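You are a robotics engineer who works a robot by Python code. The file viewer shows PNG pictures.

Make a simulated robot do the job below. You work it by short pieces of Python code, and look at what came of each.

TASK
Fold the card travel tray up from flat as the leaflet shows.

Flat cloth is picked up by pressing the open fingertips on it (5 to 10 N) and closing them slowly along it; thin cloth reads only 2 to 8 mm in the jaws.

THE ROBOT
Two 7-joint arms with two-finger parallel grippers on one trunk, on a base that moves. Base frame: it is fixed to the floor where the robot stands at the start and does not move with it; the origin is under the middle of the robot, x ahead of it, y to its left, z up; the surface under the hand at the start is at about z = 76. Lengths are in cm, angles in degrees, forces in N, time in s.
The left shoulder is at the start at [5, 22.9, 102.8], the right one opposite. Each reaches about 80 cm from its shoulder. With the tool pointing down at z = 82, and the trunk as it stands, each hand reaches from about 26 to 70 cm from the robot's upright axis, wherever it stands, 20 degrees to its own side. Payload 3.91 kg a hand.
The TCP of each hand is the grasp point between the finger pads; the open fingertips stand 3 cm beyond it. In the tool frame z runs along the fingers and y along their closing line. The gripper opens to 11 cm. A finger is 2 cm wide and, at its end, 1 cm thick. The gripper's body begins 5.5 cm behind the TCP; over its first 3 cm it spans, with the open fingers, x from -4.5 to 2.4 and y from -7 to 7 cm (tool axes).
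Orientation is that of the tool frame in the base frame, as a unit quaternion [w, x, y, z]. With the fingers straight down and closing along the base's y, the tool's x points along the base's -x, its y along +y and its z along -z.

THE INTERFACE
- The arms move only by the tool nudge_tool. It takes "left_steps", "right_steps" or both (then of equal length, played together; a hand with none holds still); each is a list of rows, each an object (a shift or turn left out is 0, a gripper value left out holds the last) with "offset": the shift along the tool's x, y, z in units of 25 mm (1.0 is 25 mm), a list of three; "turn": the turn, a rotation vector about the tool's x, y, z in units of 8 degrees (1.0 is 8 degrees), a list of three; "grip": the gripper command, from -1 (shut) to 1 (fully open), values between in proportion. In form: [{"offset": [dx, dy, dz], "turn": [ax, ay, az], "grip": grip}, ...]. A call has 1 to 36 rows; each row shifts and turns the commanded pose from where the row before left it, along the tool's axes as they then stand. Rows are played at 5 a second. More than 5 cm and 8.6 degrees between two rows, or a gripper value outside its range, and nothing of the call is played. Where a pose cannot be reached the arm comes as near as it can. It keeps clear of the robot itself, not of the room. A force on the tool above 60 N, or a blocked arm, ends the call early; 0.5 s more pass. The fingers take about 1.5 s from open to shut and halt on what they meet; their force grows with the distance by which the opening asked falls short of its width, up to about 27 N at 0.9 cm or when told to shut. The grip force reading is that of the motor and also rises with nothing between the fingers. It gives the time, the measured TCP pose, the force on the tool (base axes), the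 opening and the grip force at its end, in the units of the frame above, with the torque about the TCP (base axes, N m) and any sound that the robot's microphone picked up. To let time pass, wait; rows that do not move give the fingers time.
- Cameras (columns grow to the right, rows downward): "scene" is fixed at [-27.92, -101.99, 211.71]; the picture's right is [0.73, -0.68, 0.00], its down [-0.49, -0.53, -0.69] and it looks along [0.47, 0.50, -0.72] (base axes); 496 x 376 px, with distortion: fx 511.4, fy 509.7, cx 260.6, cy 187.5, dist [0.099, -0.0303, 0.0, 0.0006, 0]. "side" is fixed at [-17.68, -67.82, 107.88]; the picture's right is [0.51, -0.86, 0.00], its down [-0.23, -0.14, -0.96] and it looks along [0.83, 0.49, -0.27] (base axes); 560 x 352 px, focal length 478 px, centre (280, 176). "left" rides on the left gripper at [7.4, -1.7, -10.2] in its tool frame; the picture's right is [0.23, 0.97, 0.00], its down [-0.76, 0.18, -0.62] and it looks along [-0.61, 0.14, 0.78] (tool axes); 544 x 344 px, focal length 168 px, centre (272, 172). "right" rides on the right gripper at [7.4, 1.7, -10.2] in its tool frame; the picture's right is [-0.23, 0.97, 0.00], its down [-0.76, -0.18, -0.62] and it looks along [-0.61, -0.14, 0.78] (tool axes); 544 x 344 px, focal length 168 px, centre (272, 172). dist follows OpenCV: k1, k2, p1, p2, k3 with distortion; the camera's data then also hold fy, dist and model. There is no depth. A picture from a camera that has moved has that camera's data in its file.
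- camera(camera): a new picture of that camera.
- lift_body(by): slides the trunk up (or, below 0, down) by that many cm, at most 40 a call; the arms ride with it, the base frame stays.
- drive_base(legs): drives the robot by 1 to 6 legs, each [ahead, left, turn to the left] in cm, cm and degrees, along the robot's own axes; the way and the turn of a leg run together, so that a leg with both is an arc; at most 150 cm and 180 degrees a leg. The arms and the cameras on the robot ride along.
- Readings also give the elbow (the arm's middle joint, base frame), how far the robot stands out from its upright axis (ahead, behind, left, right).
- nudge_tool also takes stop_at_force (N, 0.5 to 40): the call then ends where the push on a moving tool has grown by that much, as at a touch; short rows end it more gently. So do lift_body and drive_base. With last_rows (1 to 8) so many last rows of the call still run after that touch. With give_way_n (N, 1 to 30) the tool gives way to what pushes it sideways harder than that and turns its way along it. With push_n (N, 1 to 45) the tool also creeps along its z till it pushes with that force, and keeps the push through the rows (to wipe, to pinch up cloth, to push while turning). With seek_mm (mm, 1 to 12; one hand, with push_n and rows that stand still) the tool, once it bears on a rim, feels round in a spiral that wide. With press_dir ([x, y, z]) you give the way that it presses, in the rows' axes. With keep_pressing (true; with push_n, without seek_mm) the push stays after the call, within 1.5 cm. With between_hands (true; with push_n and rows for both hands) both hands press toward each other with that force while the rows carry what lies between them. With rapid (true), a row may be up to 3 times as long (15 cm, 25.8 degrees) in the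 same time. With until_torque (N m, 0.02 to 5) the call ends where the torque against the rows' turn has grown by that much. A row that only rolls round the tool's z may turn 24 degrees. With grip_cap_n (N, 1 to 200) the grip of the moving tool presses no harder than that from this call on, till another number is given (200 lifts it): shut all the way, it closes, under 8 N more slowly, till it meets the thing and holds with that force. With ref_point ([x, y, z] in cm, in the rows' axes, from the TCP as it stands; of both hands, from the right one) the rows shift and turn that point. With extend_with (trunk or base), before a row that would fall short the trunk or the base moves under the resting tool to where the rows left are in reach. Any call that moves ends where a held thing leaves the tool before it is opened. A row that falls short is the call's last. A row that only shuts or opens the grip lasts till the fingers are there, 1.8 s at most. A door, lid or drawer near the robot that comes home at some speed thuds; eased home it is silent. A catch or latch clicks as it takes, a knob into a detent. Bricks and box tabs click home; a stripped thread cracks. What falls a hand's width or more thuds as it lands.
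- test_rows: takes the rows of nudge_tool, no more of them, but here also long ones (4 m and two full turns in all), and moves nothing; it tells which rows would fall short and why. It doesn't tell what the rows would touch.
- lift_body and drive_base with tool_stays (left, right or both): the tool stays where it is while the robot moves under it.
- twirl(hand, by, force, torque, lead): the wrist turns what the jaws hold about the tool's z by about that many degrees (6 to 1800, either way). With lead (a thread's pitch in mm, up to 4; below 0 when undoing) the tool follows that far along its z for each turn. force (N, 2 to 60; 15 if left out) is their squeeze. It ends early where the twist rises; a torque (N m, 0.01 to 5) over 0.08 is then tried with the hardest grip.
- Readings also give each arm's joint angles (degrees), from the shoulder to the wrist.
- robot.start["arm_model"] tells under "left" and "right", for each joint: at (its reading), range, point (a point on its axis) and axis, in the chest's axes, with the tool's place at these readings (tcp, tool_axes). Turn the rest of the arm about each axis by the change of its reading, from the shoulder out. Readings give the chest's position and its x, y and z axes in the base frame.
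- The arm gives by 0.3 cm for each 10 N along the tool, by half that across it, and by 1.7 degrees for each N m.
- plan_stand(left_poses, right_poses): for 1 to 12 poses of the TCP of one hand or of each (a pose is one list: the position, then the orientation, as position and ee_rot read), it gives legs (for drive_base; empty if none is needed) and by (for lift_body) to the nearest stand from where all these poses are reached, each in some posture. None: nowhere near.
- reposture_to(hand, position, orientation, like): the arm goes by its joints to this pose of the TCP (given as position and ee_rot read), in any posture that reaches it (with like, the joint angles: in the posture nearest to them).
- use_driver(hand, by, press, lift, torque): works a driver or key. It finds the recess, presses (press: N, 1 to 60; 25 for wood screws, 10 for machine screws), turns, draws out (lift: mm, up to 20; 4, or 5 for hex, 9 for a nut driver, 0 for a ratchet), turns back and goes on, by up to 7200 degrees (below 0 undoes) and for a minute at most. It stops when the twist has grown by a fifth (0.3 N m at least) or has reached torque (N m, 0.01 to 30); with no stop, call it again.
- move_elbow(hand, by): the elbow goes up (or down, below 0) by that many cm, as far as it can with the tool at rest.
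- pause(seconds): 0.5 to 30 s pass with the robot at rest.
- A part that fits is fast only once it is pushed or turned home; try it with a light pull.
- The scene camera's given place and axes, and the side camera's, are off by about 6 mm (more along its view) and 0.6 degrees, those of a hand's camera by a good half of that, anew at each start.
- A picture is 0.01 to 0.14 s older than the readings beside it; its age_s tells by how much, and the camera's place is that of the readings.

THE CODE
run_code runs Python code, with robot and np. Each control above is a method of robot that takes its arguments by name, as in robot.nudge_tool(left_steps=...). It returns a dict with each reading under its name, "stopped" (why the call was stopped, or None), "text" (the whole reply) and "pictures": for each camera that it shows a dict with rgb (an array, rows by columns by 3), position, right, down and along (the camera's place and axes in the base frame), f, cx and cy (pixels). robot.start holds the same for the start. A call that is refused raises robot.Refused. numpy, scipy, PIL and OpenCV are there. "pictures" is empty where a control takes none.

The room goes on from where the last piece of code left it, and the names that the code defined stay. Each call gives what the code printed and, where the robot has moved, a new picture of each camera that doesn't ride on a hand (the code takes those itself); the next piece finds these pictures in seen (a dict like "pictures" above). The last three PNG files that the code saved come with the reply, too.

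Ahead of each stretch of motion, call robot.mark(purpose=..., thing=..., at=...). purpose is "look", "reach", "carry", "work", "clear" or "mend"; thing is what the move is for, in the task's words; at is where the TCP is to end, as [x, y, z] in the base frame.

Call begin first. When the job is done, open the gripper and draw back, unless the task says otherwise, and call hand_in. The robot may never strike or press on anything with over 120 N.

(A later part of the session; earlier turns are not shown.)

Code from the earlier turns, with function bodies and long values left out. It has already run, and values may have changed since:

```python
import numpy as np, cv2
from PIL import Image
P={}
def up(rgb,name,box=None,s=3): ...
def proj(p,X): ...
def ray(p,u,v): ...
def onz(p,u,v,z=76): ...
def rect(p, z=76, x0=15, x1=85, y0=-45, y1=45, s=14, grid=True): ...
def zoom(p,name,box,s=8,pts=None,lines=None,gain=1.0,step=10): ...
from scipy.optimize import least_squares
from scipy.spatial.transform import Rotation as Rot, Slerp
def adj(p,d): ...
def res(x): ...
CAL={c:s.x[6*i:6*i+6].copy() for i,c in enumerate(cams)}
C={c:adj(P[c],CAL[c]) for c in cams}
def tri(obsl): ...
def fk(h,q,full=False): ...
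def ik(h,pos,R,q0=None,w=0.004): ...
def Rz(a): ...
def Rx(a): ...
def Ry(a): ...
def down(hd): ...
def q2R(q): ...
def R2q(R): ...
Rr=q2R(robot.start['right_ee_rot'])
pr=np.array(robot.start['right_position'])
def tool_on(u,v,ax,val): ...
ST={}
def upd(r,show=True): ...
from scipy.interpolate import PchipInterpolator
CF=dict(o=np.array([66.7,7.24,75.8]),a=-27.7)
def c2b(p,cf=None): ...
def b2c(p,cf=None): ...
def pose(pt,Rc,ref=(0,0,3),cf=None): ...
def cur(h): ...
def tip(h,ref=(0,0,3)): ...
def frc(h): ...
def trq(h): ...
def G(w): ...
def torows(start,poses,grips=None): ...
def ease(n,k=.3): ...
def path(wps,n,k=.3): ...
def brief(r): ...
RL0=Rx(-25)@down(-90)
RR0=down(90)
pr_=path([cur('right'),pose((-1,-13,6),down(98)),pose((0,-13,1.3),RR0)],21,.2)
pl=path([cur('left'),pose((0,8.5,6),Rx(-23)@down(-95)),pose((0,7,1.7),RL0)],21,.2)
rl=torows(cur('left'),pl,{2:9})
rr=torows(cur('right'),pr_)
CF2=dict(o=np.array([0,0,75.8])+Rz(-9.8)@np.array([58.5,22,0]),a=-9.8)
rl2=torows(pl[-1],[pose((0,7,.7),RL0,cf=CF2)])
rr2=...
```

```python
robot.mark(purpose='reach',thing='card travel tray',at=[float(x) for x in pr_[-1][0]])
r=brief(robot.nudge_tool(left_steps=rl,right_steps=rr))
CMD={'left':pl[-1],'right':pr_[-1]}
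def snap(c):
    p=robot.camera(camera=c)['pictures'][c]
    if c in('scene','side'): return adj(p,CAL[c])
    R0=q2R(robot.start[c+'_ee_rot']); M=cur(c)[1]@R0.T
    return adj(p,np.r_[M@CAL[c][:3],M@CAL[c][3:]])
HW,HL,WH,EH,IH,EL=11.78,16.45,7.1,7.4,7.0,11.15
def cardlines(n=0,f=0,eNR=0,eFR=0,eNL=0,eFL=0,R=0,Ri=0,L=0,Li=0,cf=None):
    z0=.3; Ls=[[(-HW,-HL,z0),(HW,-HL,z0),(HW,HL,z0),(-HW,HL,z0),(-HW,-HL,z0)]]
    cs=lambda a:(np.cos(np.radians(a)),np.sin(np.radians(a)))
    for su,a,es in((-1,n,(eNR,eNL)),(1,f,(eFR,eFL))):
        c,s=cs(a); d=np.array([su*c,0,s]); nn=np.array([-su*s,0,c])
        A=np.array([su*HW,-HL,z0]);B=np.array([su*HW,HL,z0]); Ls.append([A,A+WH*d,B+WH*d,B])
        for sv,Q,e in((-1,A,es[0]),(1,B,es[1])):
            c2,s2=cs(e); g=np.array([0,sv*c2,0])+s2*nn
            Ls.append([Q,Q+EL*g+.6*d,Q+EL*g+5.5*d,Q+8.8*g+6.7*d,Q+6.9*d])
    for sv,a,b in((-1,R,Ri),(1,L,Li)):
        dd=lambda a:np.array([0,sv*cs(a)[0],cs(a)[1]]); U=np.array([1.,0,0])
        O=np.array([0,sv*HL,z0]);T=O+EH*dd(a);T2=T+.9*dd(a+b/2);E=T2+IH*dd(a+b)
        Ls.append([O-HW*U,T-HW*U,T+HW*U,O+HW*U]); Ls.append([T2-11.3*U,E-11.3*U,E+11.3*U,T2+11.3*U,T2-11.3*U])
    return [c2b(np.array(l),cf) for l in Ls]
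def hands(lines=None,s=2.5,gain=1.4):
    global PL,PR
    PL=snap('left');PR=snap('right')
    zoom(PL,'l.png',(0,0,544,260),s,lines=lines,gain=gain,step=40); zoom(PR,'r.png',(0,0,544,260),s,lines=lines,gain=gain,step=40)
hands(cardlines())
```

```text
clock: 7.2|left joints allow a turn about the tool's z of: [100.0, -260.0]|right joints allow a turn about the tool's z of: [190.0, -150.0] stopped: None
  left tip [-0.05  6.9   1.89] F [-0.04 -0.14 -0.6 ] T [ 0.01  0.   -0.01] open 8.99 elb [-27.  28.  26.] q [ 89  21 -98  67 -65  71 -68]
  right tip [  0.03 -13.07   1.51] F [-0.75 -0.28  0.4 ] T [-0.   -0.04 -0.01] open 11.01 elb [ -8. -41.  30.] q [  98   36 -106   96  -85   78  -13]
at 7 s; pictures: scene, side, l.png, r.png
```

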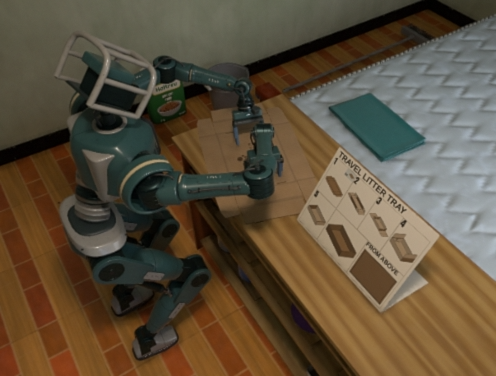

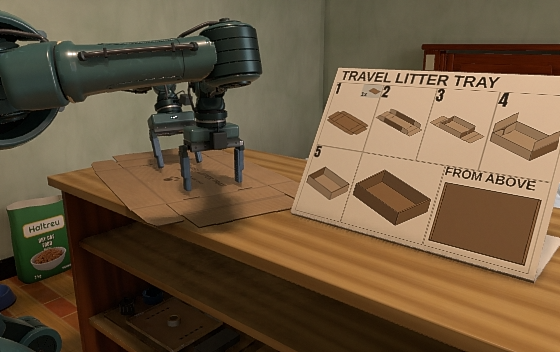

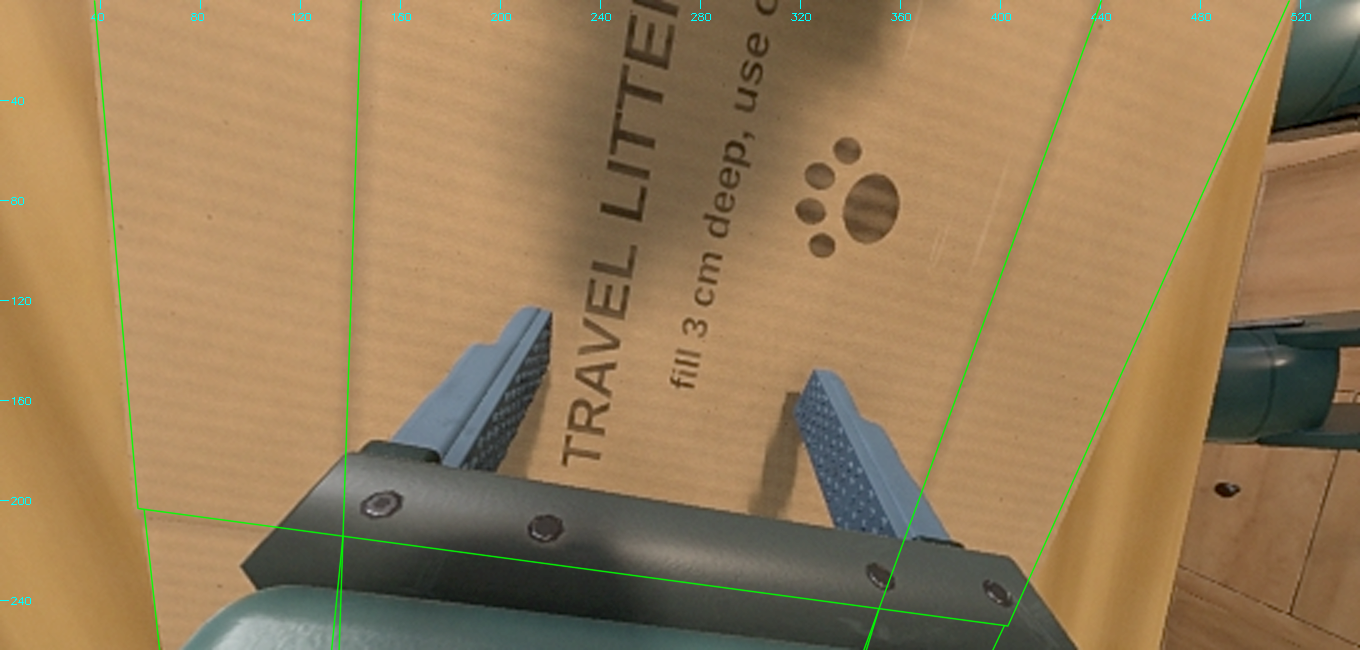

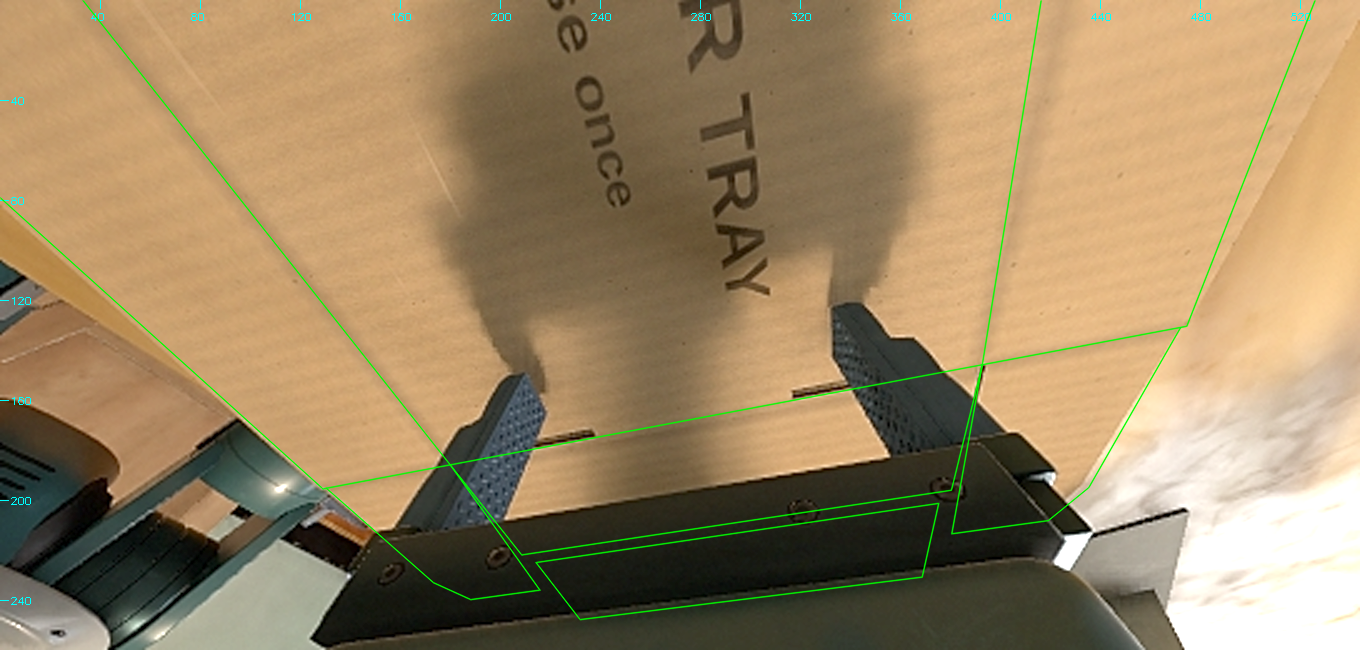

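```python
def lin(h,d,n,start=None):
    p,R=start or cur(h); d=Rz(CF['a'])@np.array(d,float)
    return [dict(offset=[float(x) for x in R.T@d/n/2.5]) for i in range(n)]
Z=dict(offset=[0,0,0])
robot.mark(purpose='reach',thing='card travel tray',at=[float(x) for x in pose((0,-13,.3),RR0)[0]])
try:
    r=brief(robot.nudge_tool(left_steps=lin('left',(0,0,-.4),2)+[Z]*5,right_steps=lin('right',(0,0,-.4),2)+[Z]*5,push_n=6))
except robot.Refused as e: print(e)
```

```text
clock: 8.8|left joints allow a turn about the tool's z of: [100.0, -260.0]|right joints allow a turn about the tool's z of: [180.0, -150.0] stopped: None
  left tip [-0.04  6.81  0.95] F [1.58 3.65 6.3 ] T [ 0.1   0.2  -0.12] open 8.95 elb [-27.  28.  26.] q [ 88  21 -98  66 -65  70 -68]
  right tip [  0.05 -13.08   0.43] F [ 0.29 -3.13  5.8 ] T [-0.05  0.02  0.06] open 11.0 elb [ -8. -41.  29.] q [  96   36 -107   96  -86   77  -13]
at 9 s; pictures: scene, side
```

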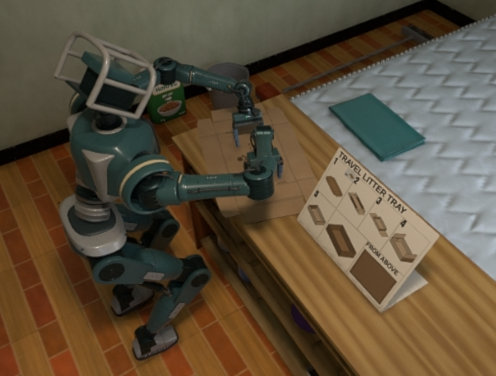

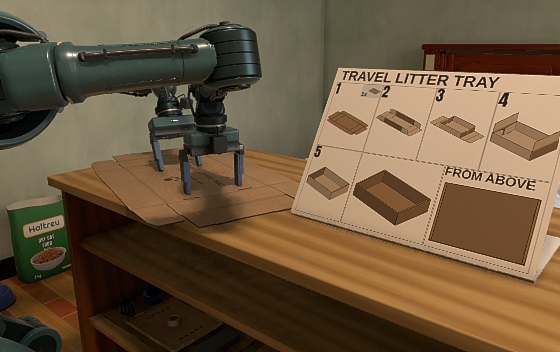

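```python
CF['o'][2]=76.0; CF2['o'][2]=76.0
def carry(h,cf0,cf1,n):
    p,R=cur(h); pc=b2c(p,cf0); Rc=Rz(-cf0['a'])@R; out=[]
    for t in ease(n):
        cf=dict(o=cf0['o']*(1-t)+cf1['o']*t,a=cf0['a']*(1-t)+cf1['a']*t); out.append((c2b(pc,cf),Rz(cf['a'])@Rc))
    return out
a=carry('left',CF,CF2,14); b=carry('right',CF,CF2,14)
robot.mark(purpose='carry',thing='card travel tray',at=[float(x) for x in b[-1][0]])
r=robot.nudge_tool(left_steps=torows(cur('left'),a),right_steps=torows(cur('right'),b),push_n=6)
CF0=CF; CF=dict(o=CF2['o'].copy(),a=CF2['a'])
brief(r)
PL0,PR0=PL,PR
hands(cardlines())
zoom(snap('side'),'s.png',(30,120,310,240),5,lines=cardlines(),step=20)
```

```text
clock: 12.0|left joints allow a turn about the tool's z of: [140.0, -230.0]|right joints allow a turn about the tool's z of: [210.0, -140.0] stopped: None
  left tip [0.09 6.54 0.79] F [2.38 0.31 7.5 ] T [-0.02  0.07  0.04] open 8.93 elb [-16.  40.  27.] q [  92   40 -104  101  -76   56  -34]
  right tip [  0.17 -13.03   0.3 ] F [ 0.73 -1.9   5.6 ] T [-0.02  0.08 -0.06] open 11.0 elb [-14. -39.  29.] q [  96   33 -106   99  -87   77  -25]
at 12 s; pictures: scene, side, l.png, r.png, s.png
```

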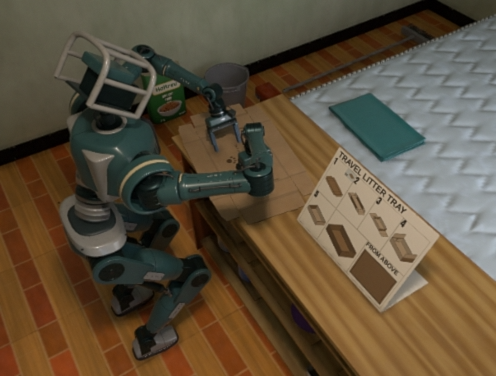

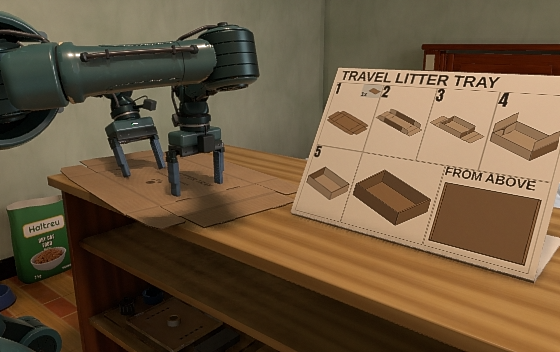

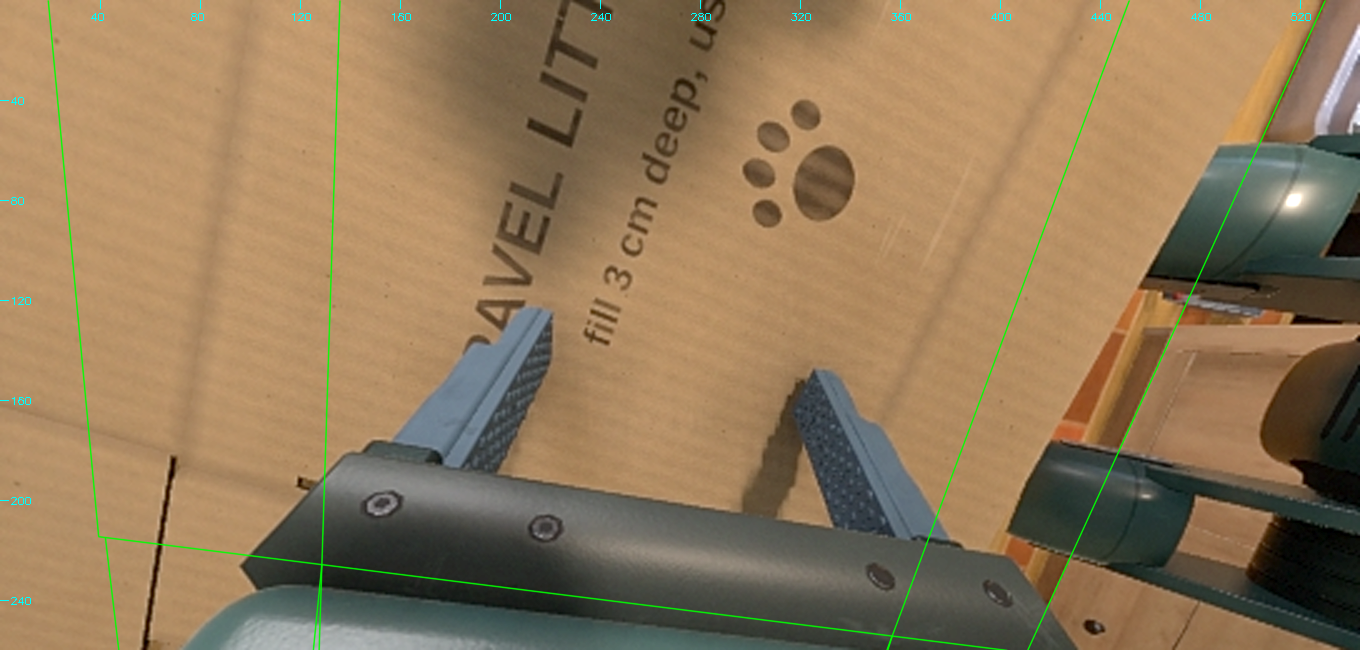

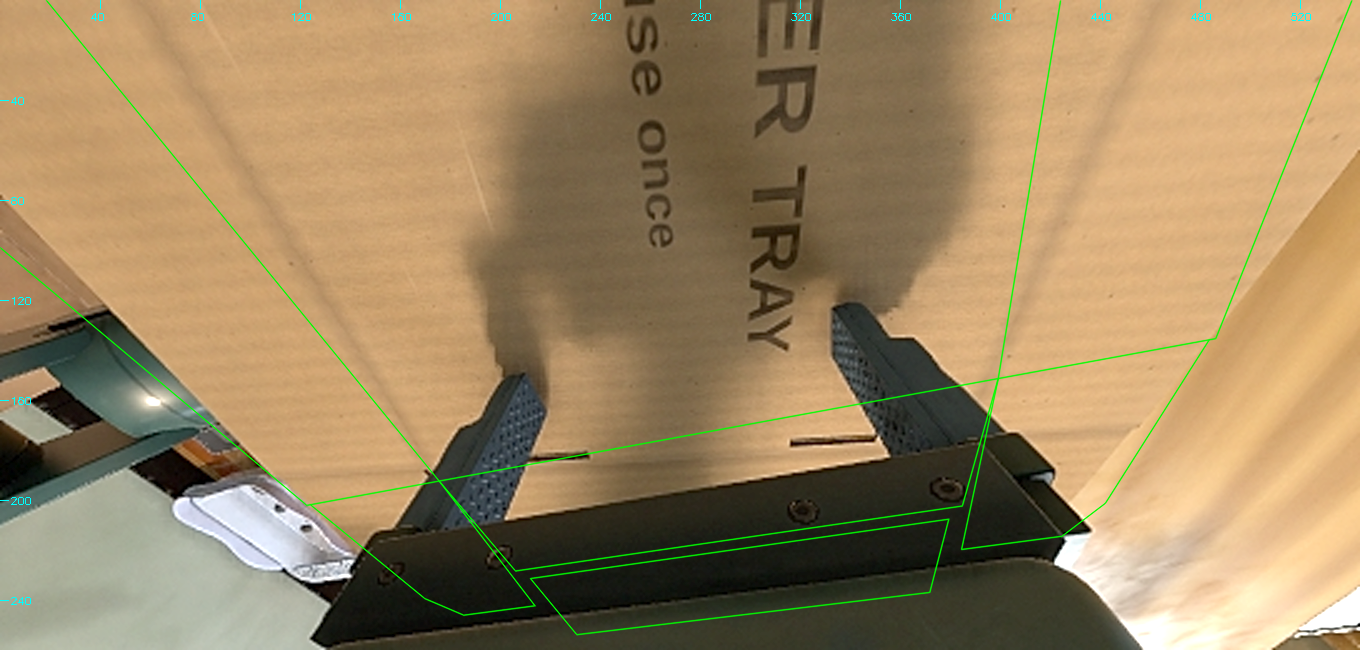

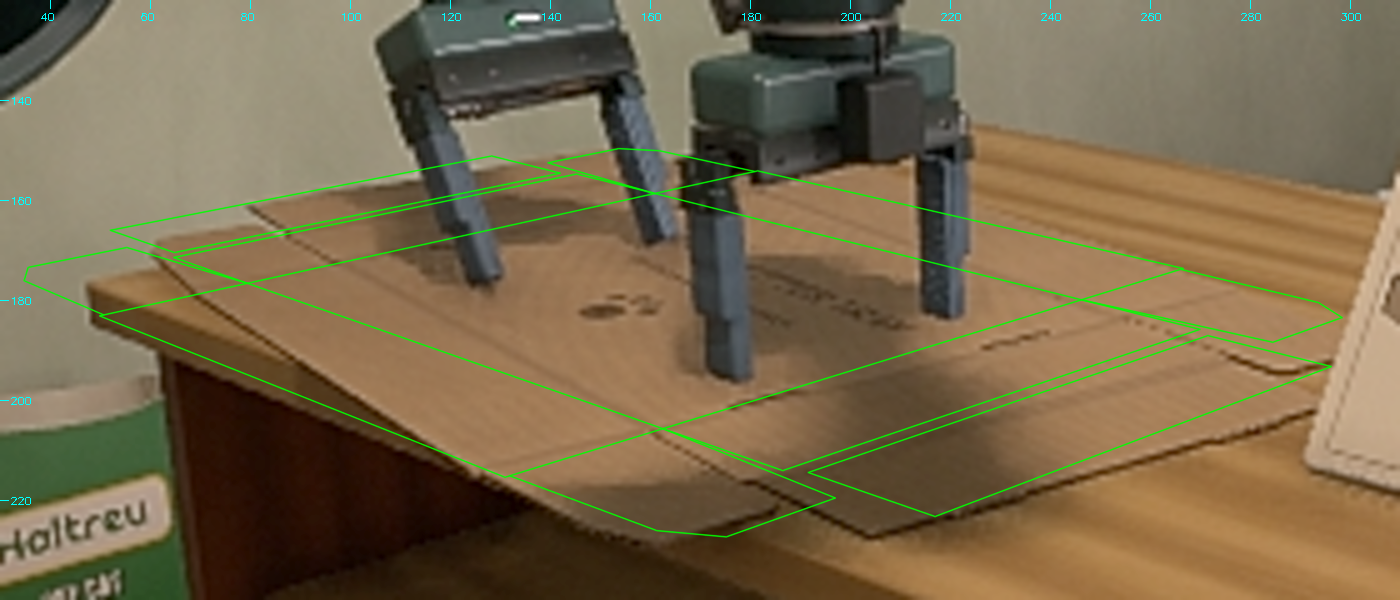

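```python
def rectc(p,cf=None,z=.28,u0=-22,u1=22,v0=-35,v1=35,s=18,grid=True,gain=1.2):
    us=u1-(np.arange(int((u1-u0)*s))+.5)/s; vs=v1-(np.arange(int((v1-v0)*s))+.5)/s
    U,V=np.meshgrid(us,vs,indexing='ij')
    uv=proj(p,c2b(np.stack([U,V,np.full_like(U,z)],-1),cf)).astype(np.float32)-.5
    im=cv2.remap(np.ascontiguousarray(p['rgb']).astype(np.uint8),uv[...,0],uv[...,1],cv2.INTER_CUBIC)
    if grid:
        im=np.clip((im/255.)**0.8*gain*255,0,255).astype(np.uint8)
        for x in range(int(np.ceil(u0/5))*5,int(u1)+1,5):
            for y in range(int(np.ceil(v0/5))*5,int(v1)+1,5):
                c=(int((v1-y)*s),int((u1-x)*s)); cv2.drawMarker(im,c,(0,255,255),cv2.MARKER_CROSS,6,1)
                if x%10==0 and y%10==0: cv2.putText(im,f"{x},{y}",(c[0]+3,c[1]-3),0,0.35,(0,255,255),1)
    return im
# side-camera corner fit
so={(-HW,-HL):(30+655/5,120+434/5),(HW,-HL):(30+1122/5,120+316/5),(-11.3,-31.8):(30+870/5,120+536/5),(-11.3,31.8):(30+250/5,120+207/5)}
PS=snap('side')
def fitcf(pairs,cf):
    def f(x):
        c=dict(o=np.array([x[0],x[1],76.]),a=x[2]); return np.concatenate([proj(p,c2b(X,c))-uv for p,X,uv in pairs])
    s=least_squares(f,[cf['o'][0],cf['o'][1],cf['a']]); print(s.x,s.fun.round(1)); return dict(o=np.array([s.x[0],s.x[1],76.]),a=s.x[2])
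CAL['side'][5]+=.17; CAL['scene'][5]+=.17; PS=snap('side')
pairs=[(PS,(*k,.28),v) for k,v in so.items()]+[(PL,(HW,HL,.28),(174/2.5,457/2.5)),(PR,(-HW,-HL,.28),(426/2.5,470/2.5))]
CF=fitcf(pairs,CF)
Image.fromarray(rectc(PL)).save('a.png');Image.fromarray(rectc(PR)).save('b.png');Image.fromarray(rectc(PR0,CF0)).save('c.png')
print(Rz(9.8)@CF['o'], tip('left'),tip('right'))
```

```text
[ 63.41   9.99 -18.71] [-1.  -0.8 -0.1  0.2 -0.5  0.1 -1.1 -0.  -0.2 -0.2  0.8  0.2]
[60.79 20.64 76.  ] [-3.39  7.47  0.79] [ -0.29 -11.86   0.3 ]
at 12 s; pictures: a.png, b.png, c.png
```

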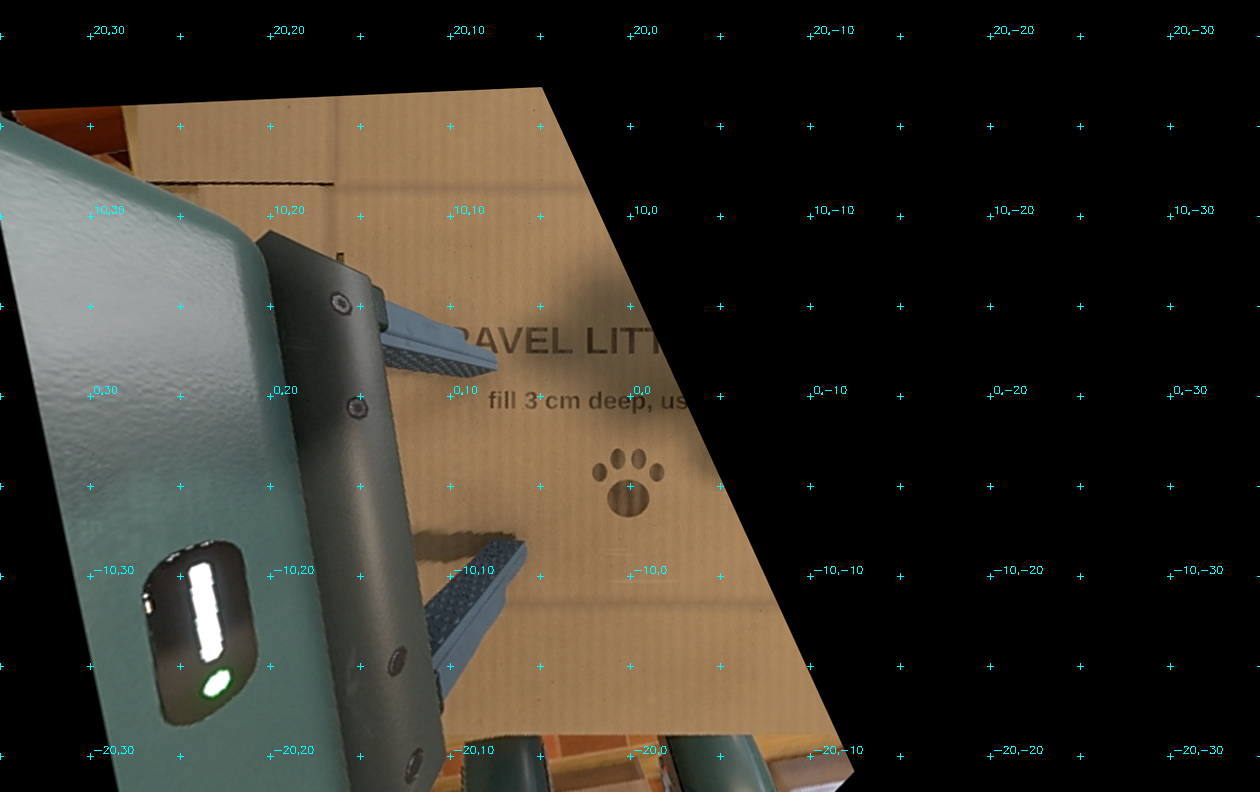

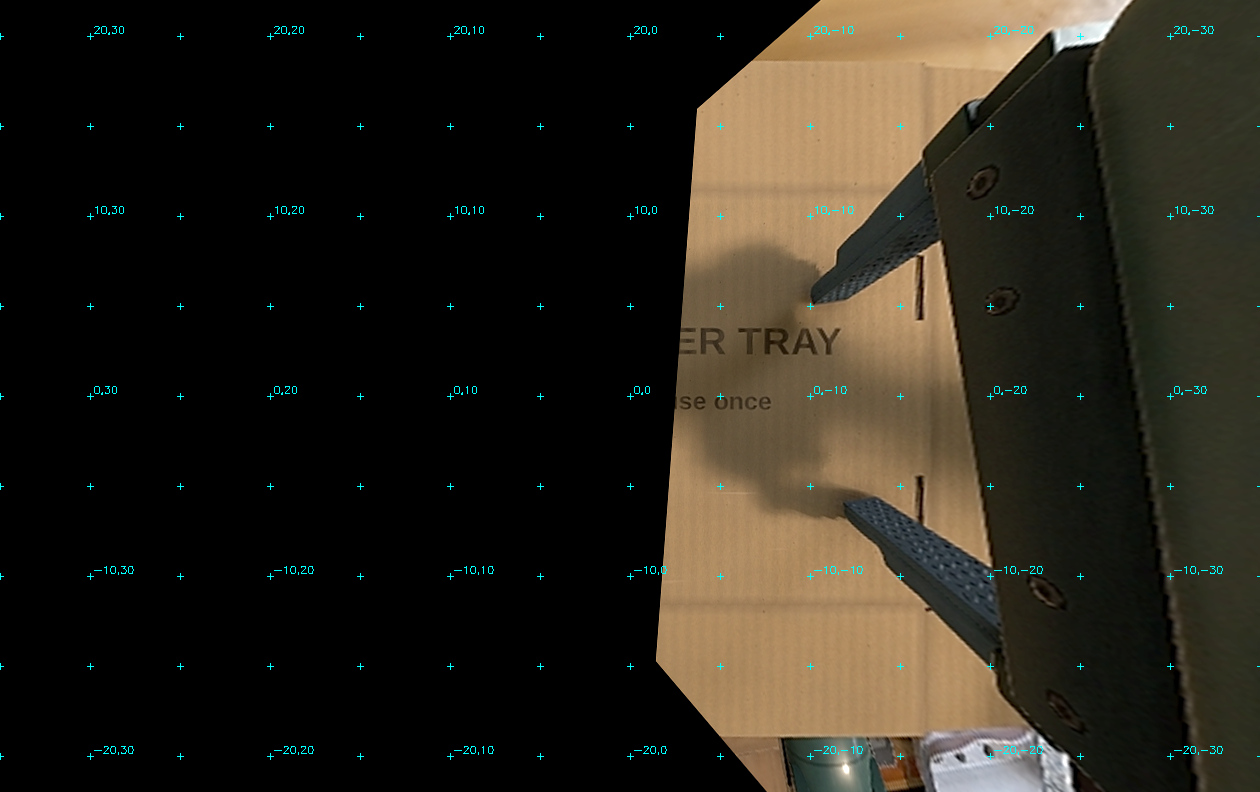

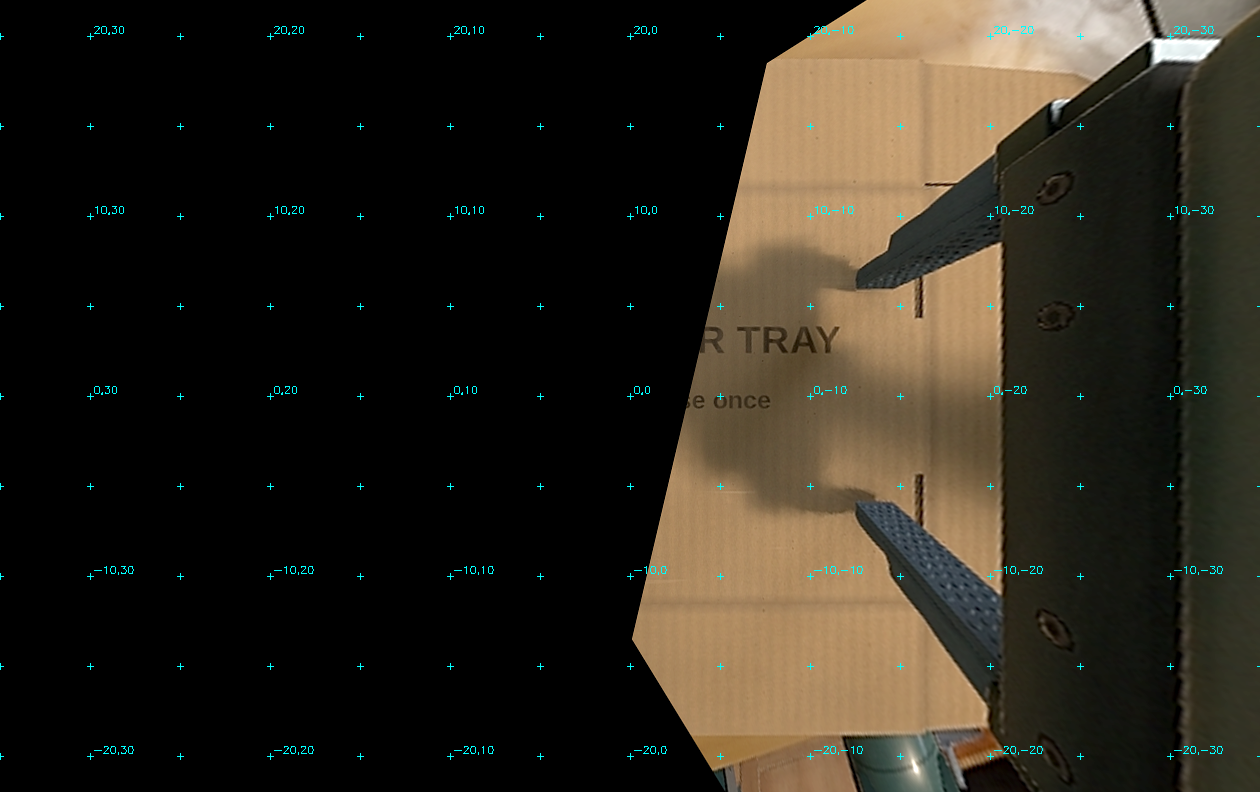

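```python
CF['o']=c2b((-.08,0,0)); HW,HL,WH=11.55,16.45,7.22
PADN=(0,-5.5,3); PADF=(0,5.5,3)
RN=Ry(-22)@RR0
zt=RN[:,2]
pr_=path([cur('right'),pose((-8.5,-12,2.2),Ry(-5)@down(96),PADN),pose((-17.5,-10.2,2.0),Ry(-19)@RR0,PADN),pose((-19.6,-10,.4),RN,PADN),pose((-18.6,-10,-2.0),RN,PADN)],13)
pl=path([cur('left'),pose((-2.9,7.4,1.6),Rz(7)@RL0),pose((-.4,6.9,1.6),Rz(1)@RL0),pose((0,6.8,.95),RL0)],9)
rl=torows(cur('left'),pl)+[Z]*4; rr=torows(cur('right'),pr_)
t=robot.test_rows(left_steps=rl,right_steps=rr)['text']; print(t)
def dirn(h,d): return [float(x) for x in cur(h)[1].T@Rz(CF['a'])@np.array(d,float)]
def pin(h,N=22,n=3):
    return brief(robot.nudge_tool(**{h+'_steps':[Z]*n},push_n=N,press_dir=dirn(h,(0,0,-1)),keep_pressing=True))
def mark(p,t,at): robot.mark(purpose=p,thing=t,at=[float(x) for x in at])
if t.startswith('every'):
    mark('reach','near long wall of the card travel tray',pr_[-1][0])
    brief(robot.nudge_tool(left_steps=rl,right_steps=rr))
    mark('work','floor of the card travel tray (hold down)',pl[-1][0])
    pin('left')
    print(tip('right',PADN))
    hands(cardlines())
    zoom(snap('side'),'s.png',(30,100,310,240),5,lines=cardlines(),step=20)
```

```text
every row is in reach
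clock: 15.0|left joints allow a turn about the tool's z of: [120.0, -250.0]|right joints allow a turn about the tool's z of: [160.0, -240.0] stopped: None
  left tip [-0.14  6.81  0.58] F [-1.78  1.51  6.2 ] T [ 0.05 -0.08  0.01] open 8.97 elb [-22.  36.  26.] q [  90   33 -101   88  -71   62  -50]
  right tip [-13.54  -9.99  -0.13] F [ 0.54 -0.66  0.2 ] T [-0.01 -0.01  0.03] open 11.01 elb [ -9. -36.  30.] q [  98   26 -113  137 -119   84   34]
clock: 15.8|left joints allow a turn about the tool's z of: [120.0, -250.0] stopped: None
  left tip [-0.13  6.82  0.57] F [-5.17  2.47 23.1 ] T [0.02 0.16 0.03] open 8.97 elb [-22.  36.  26.] q [  89   33 -100   88  -71   62  -50]
  right tip [-13.59 -10.06  -0.02] F [-0.1   0.28 -0.1 ] T [ 0.01  0.   -0.01] open 11.01 elb [ -9. -36.  30.] q [  98   26 -113  137 -119   84   34]
[-18.68 -10.07  -2.09]
at 16 s; pictures: scene, side, l.png, r.png, s.png
```

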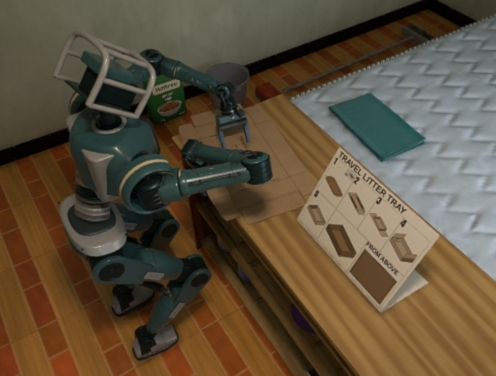

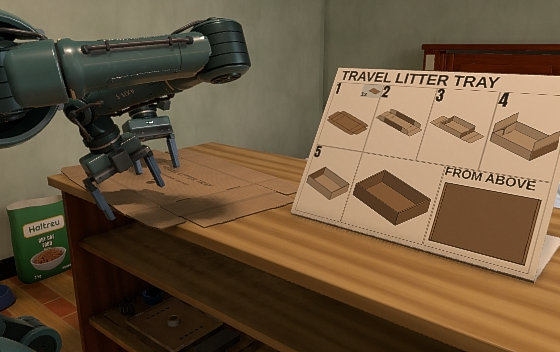

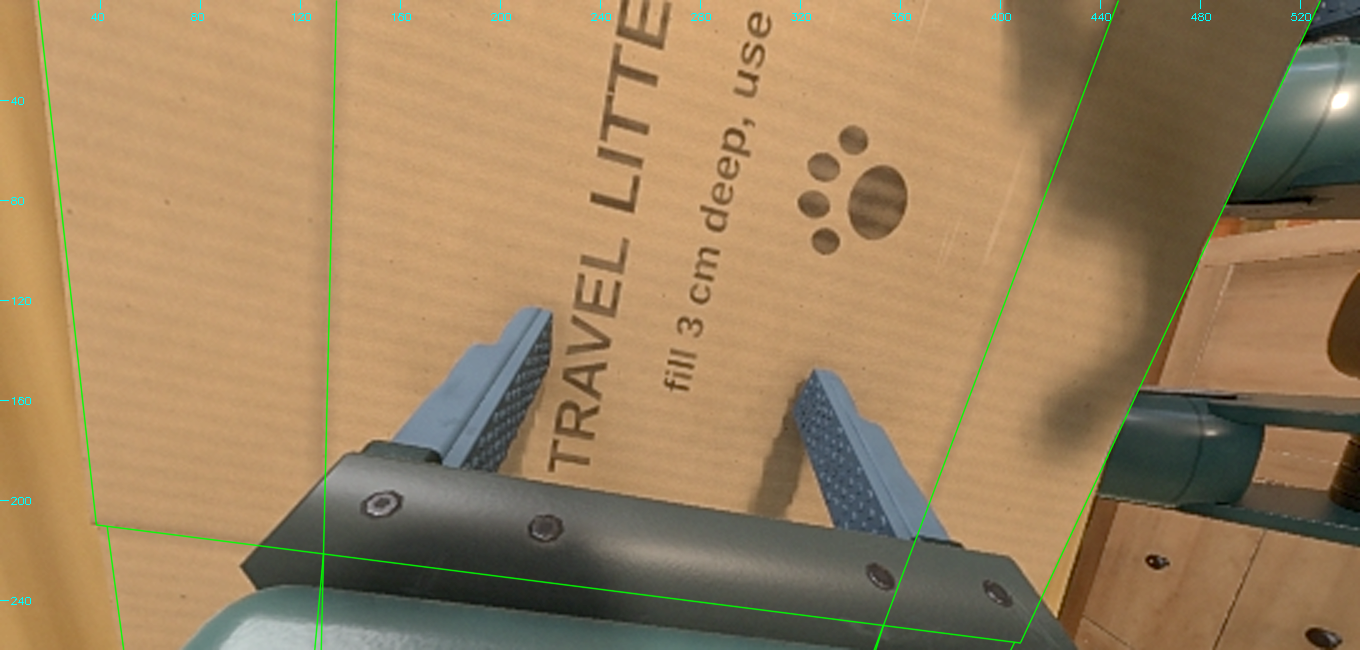

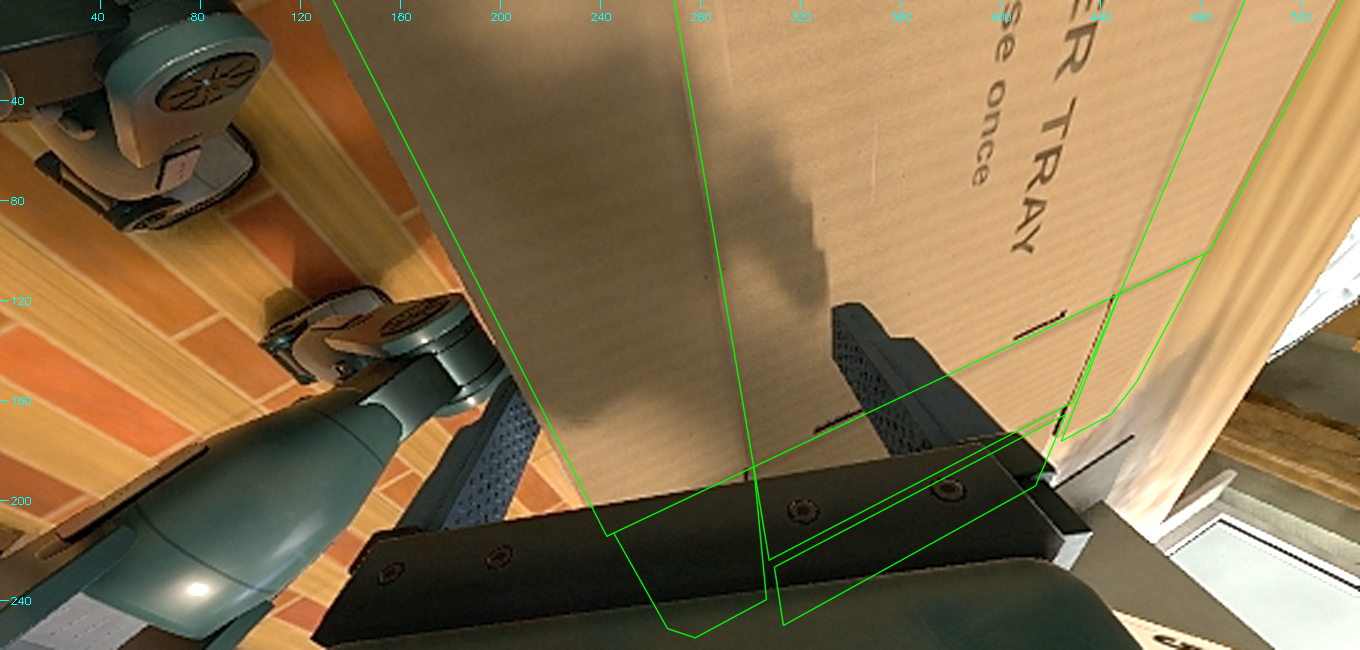

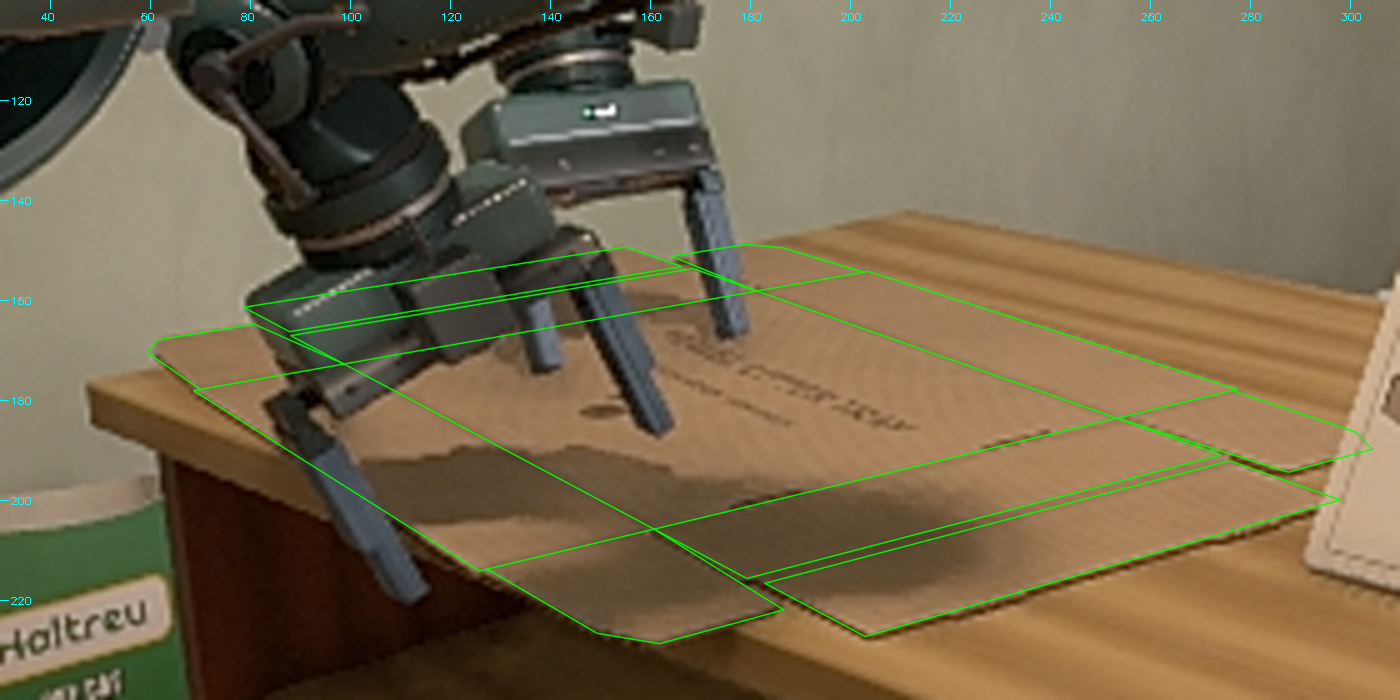

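```python
def sc(a): return np.sin(np.radians(a)),np.cos(np.radians(a))
def Tn(th,v=-10):
    s_,c_=sc(th); H=np.array([-11.7,v,.15]); d=np.array([-c_,0,s_]); n=np.array([-s_,0,-c_])
    if th<68: return H+7.2*d+.15*n+np.interp(th,[0,25,68],[2.2,1.8,2.3])*zt
    return H+4.9*d+.15*n
ths=[0,3,8,15,23,32,42,52,62,72,81,87,90]
pr_=[pose(Tn(t),RN,PADN) for t in ths]
mark('work','near long wall of the card travel tray',pr_[-1][0])
brief(robot.nudge_tool(right_steps=torows(cur('right'),pr_)))
print(tip('right',PADN),Tn(90))
def look(**k):
    global PS
    L=cardlines(**k); hands(L); PS=snap('side'); zoom(PS,'s.png',(30,100,310,240),5,lines=L,step=20)
look(n=90)
```

```text
clock: 18.8|right joints allow a turn about the tool's z of: [160.0, -190.0] stopped: None
  left tip [0.23 6.9  0.54] F [ 6.54  1.9  20.1 ] T [-0.05  0.28  0.33] open 8.91 elb [-22.  36.  26.] q [  89   33 -100   87  -71   62  -50]
  right tip [-7.31 -9.93  7.16] F [-7.81 -0.64  4.  ] T [0.03 0.51 0.08] open 11.01 elb [-11. -39.  34.] q [ 106   32 -104  128 -103   82   15]
[-12.44  -9.98   5.18] [-11.85 -10.     5.05]
at 19 s; pictures: scene, side, l.png, r.png, s.png
```

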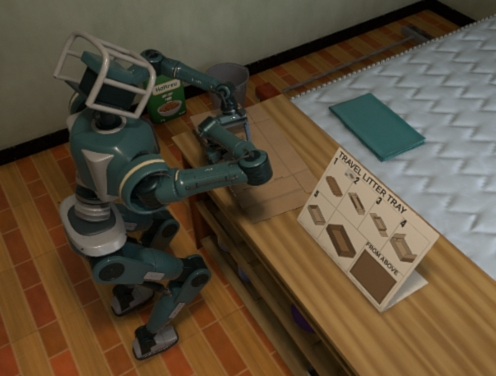

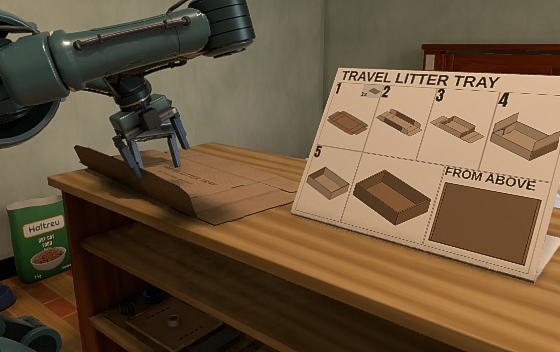

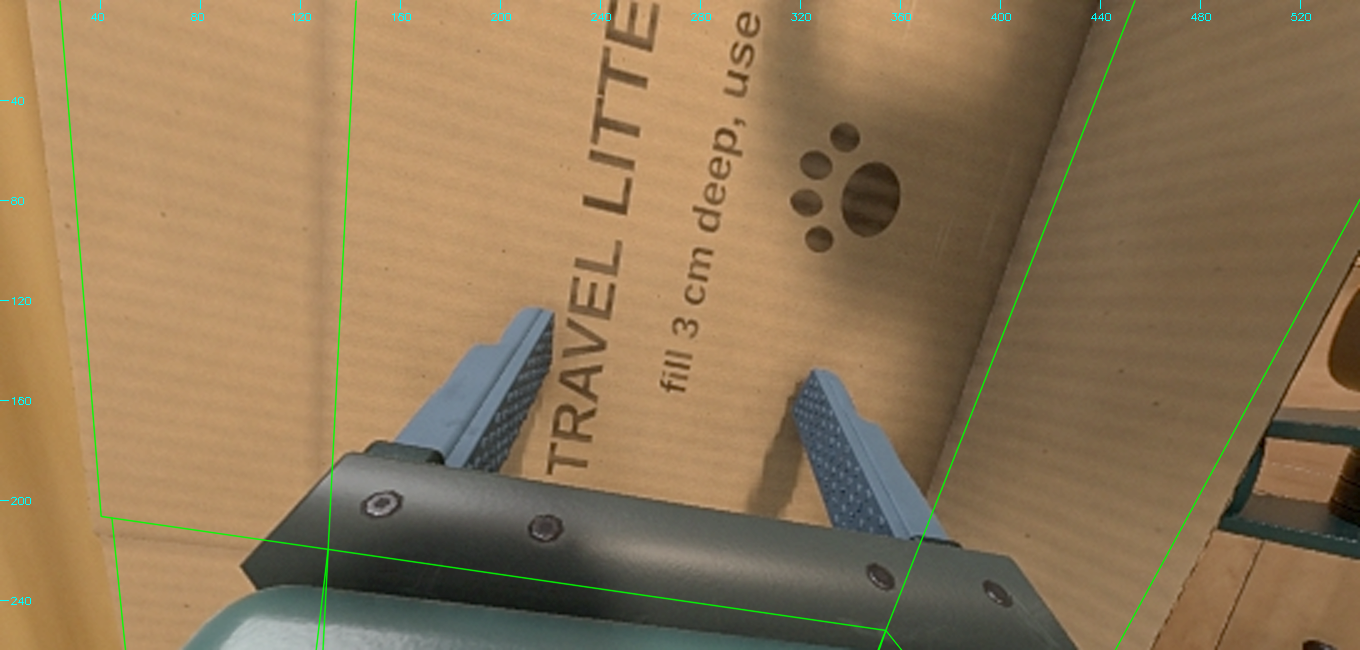

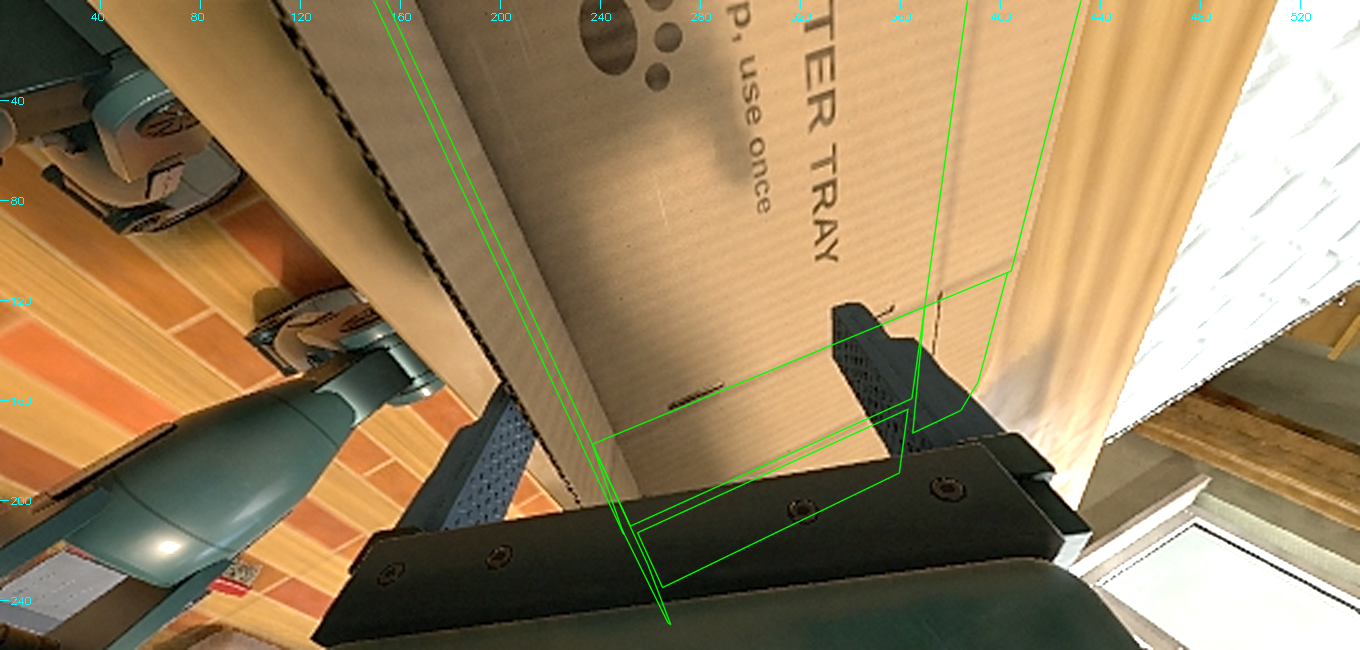

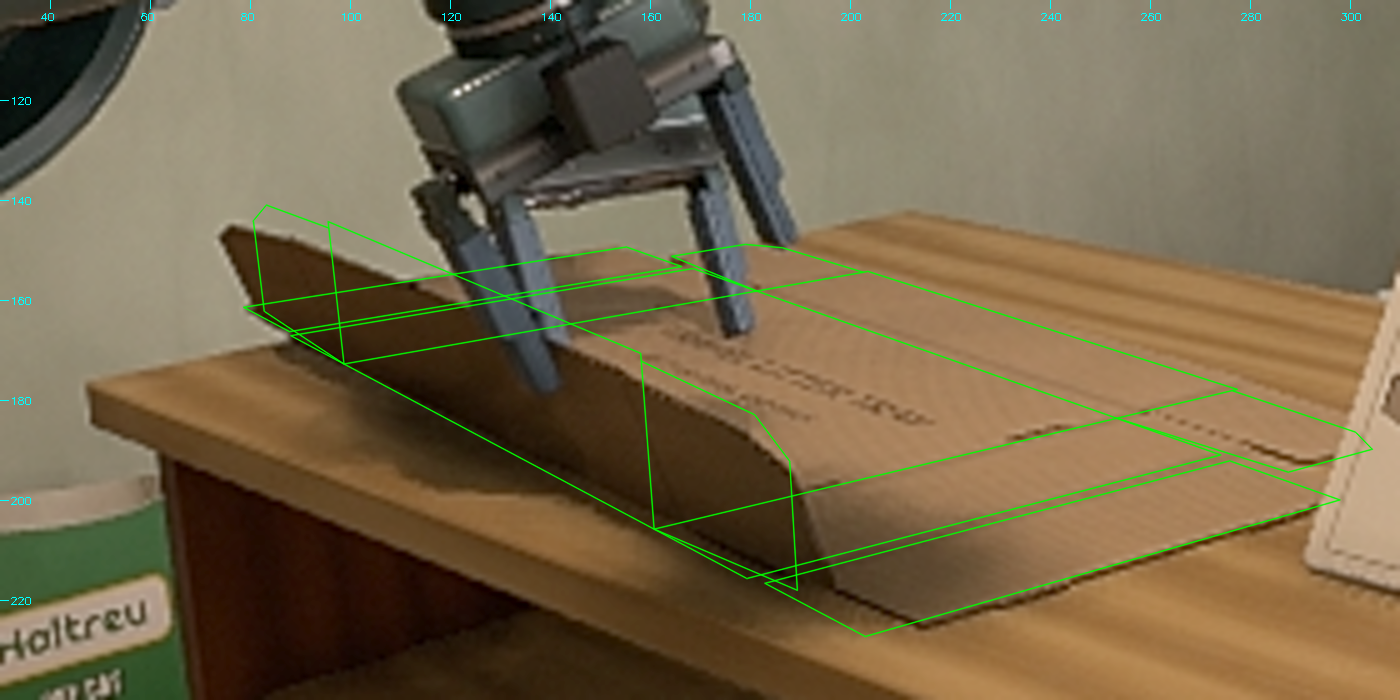

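```python
from scipy.optimize import minimize
from scipy import ndimage as ndi
SS=12; BX=dict(u0=-10,u1=10,v0=-17,v1=17,s=SS,grid=False)
def ink(p,cf,z=.22):
    im=rectc(p,cf,z=z,**BX).astype(np.float32); b=cv2.GaussianBlur(im,(0,0),1.5)
    m=(b[...,0]>1.1*b[...,1])&(b[...,1]>1.1*b[...,2])&(b[...,0]>18)
    m=ndi.binary_erosion(ndi.binary_closing(m,iterations=2),iterations=5)
    g=np.log(im[...,0]+3); bg=cv2.morphologyEx(cv2.GaussianBlur(g,(0,0),1),cv2.MORPH_CLOSE,np.ones((13,13)))
    return np.clip(bg-g-.08,0,.5)*m,m
CF0c=dict(o=c2b((-.04,0,0),CF0),a=CF0['a'])
i1,m1=ink(PL0,CF0c); i2,m2=ink(PR0,CF0c)
TM=m1|m2; TI=(i1+i2)/np.maximum(1,m1*1+m2)
def track(p,cf,it=2):
    for k in range(it):
        I,M=ink(p,cf); h,w=I.shape
        def cost(x,sg,Ib,Tb):
            A=cv2.getRotationMatrix2D((w/2-.5,h/2-.5),x[2],1); A[:,2]+=[-x[1]*SS,-x[0]*SS]
            T=cv2.warpAffine(Tb,A,(w,h)); m=(cv2.warpAffine(TM.astype(np.float32),A,(w,h))>.5)&M
            a,b=T[m],Ib[m]; return -(a*b).sum()/np.sqrt((a*a).sum()*(b*b).sum()+1e-9)
        x=np.zeros(3)
        for sg in ((8,3,1) if k==0 else (1,)):
            Ib=cv2.GaussianBlur(I.astype(np.float32),(0,0),sg);Tb=cv2.GaussianBlur(TI.astype(np.float32),(0,0),sg)
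            s=minimize(cost,x,args=(sg,Ib,Tb),method='Nelder-Mead',options=dict(initial_simplex=x+np.r_[np.zeros((1,3)),np.diag([.08,.08,.25])*sg],xatol=.005)); x=s.x
        cf=dict(o=c2b((x[0],x[1],0),cf),a=cf['a']+x[2])
    return cf,-s.fun
def retrack(show=True):
    out=[]
    for p in (PL,PR):
        c,q=track(p,CF); out.append(c); print('track',b2c(c['o']),round(c['a']-CF['a'],2),'q',round(q,2))
    return out
def avg(cs): return dict(o=np.mean([c['o'] for c in cs],0),a=np.mean([c['a'] for c in cs]))
cs=retrack(); CF=avg(cs); print(CF)
look(n=72); print(tip('right',PADN))
```

```text
track [0.78 0.01 0.  ] 1.67 q 0.99
track [0.72 0.01 0.  ] 1.82 q 0.9
{'o': array([64.05,  9.79, 76.  ]), 'a': np.float64(-16.96406141026617)}
[-13.49  -9.59   5.18]
at 19 s; pictures: l.png, r.png, s.png
```

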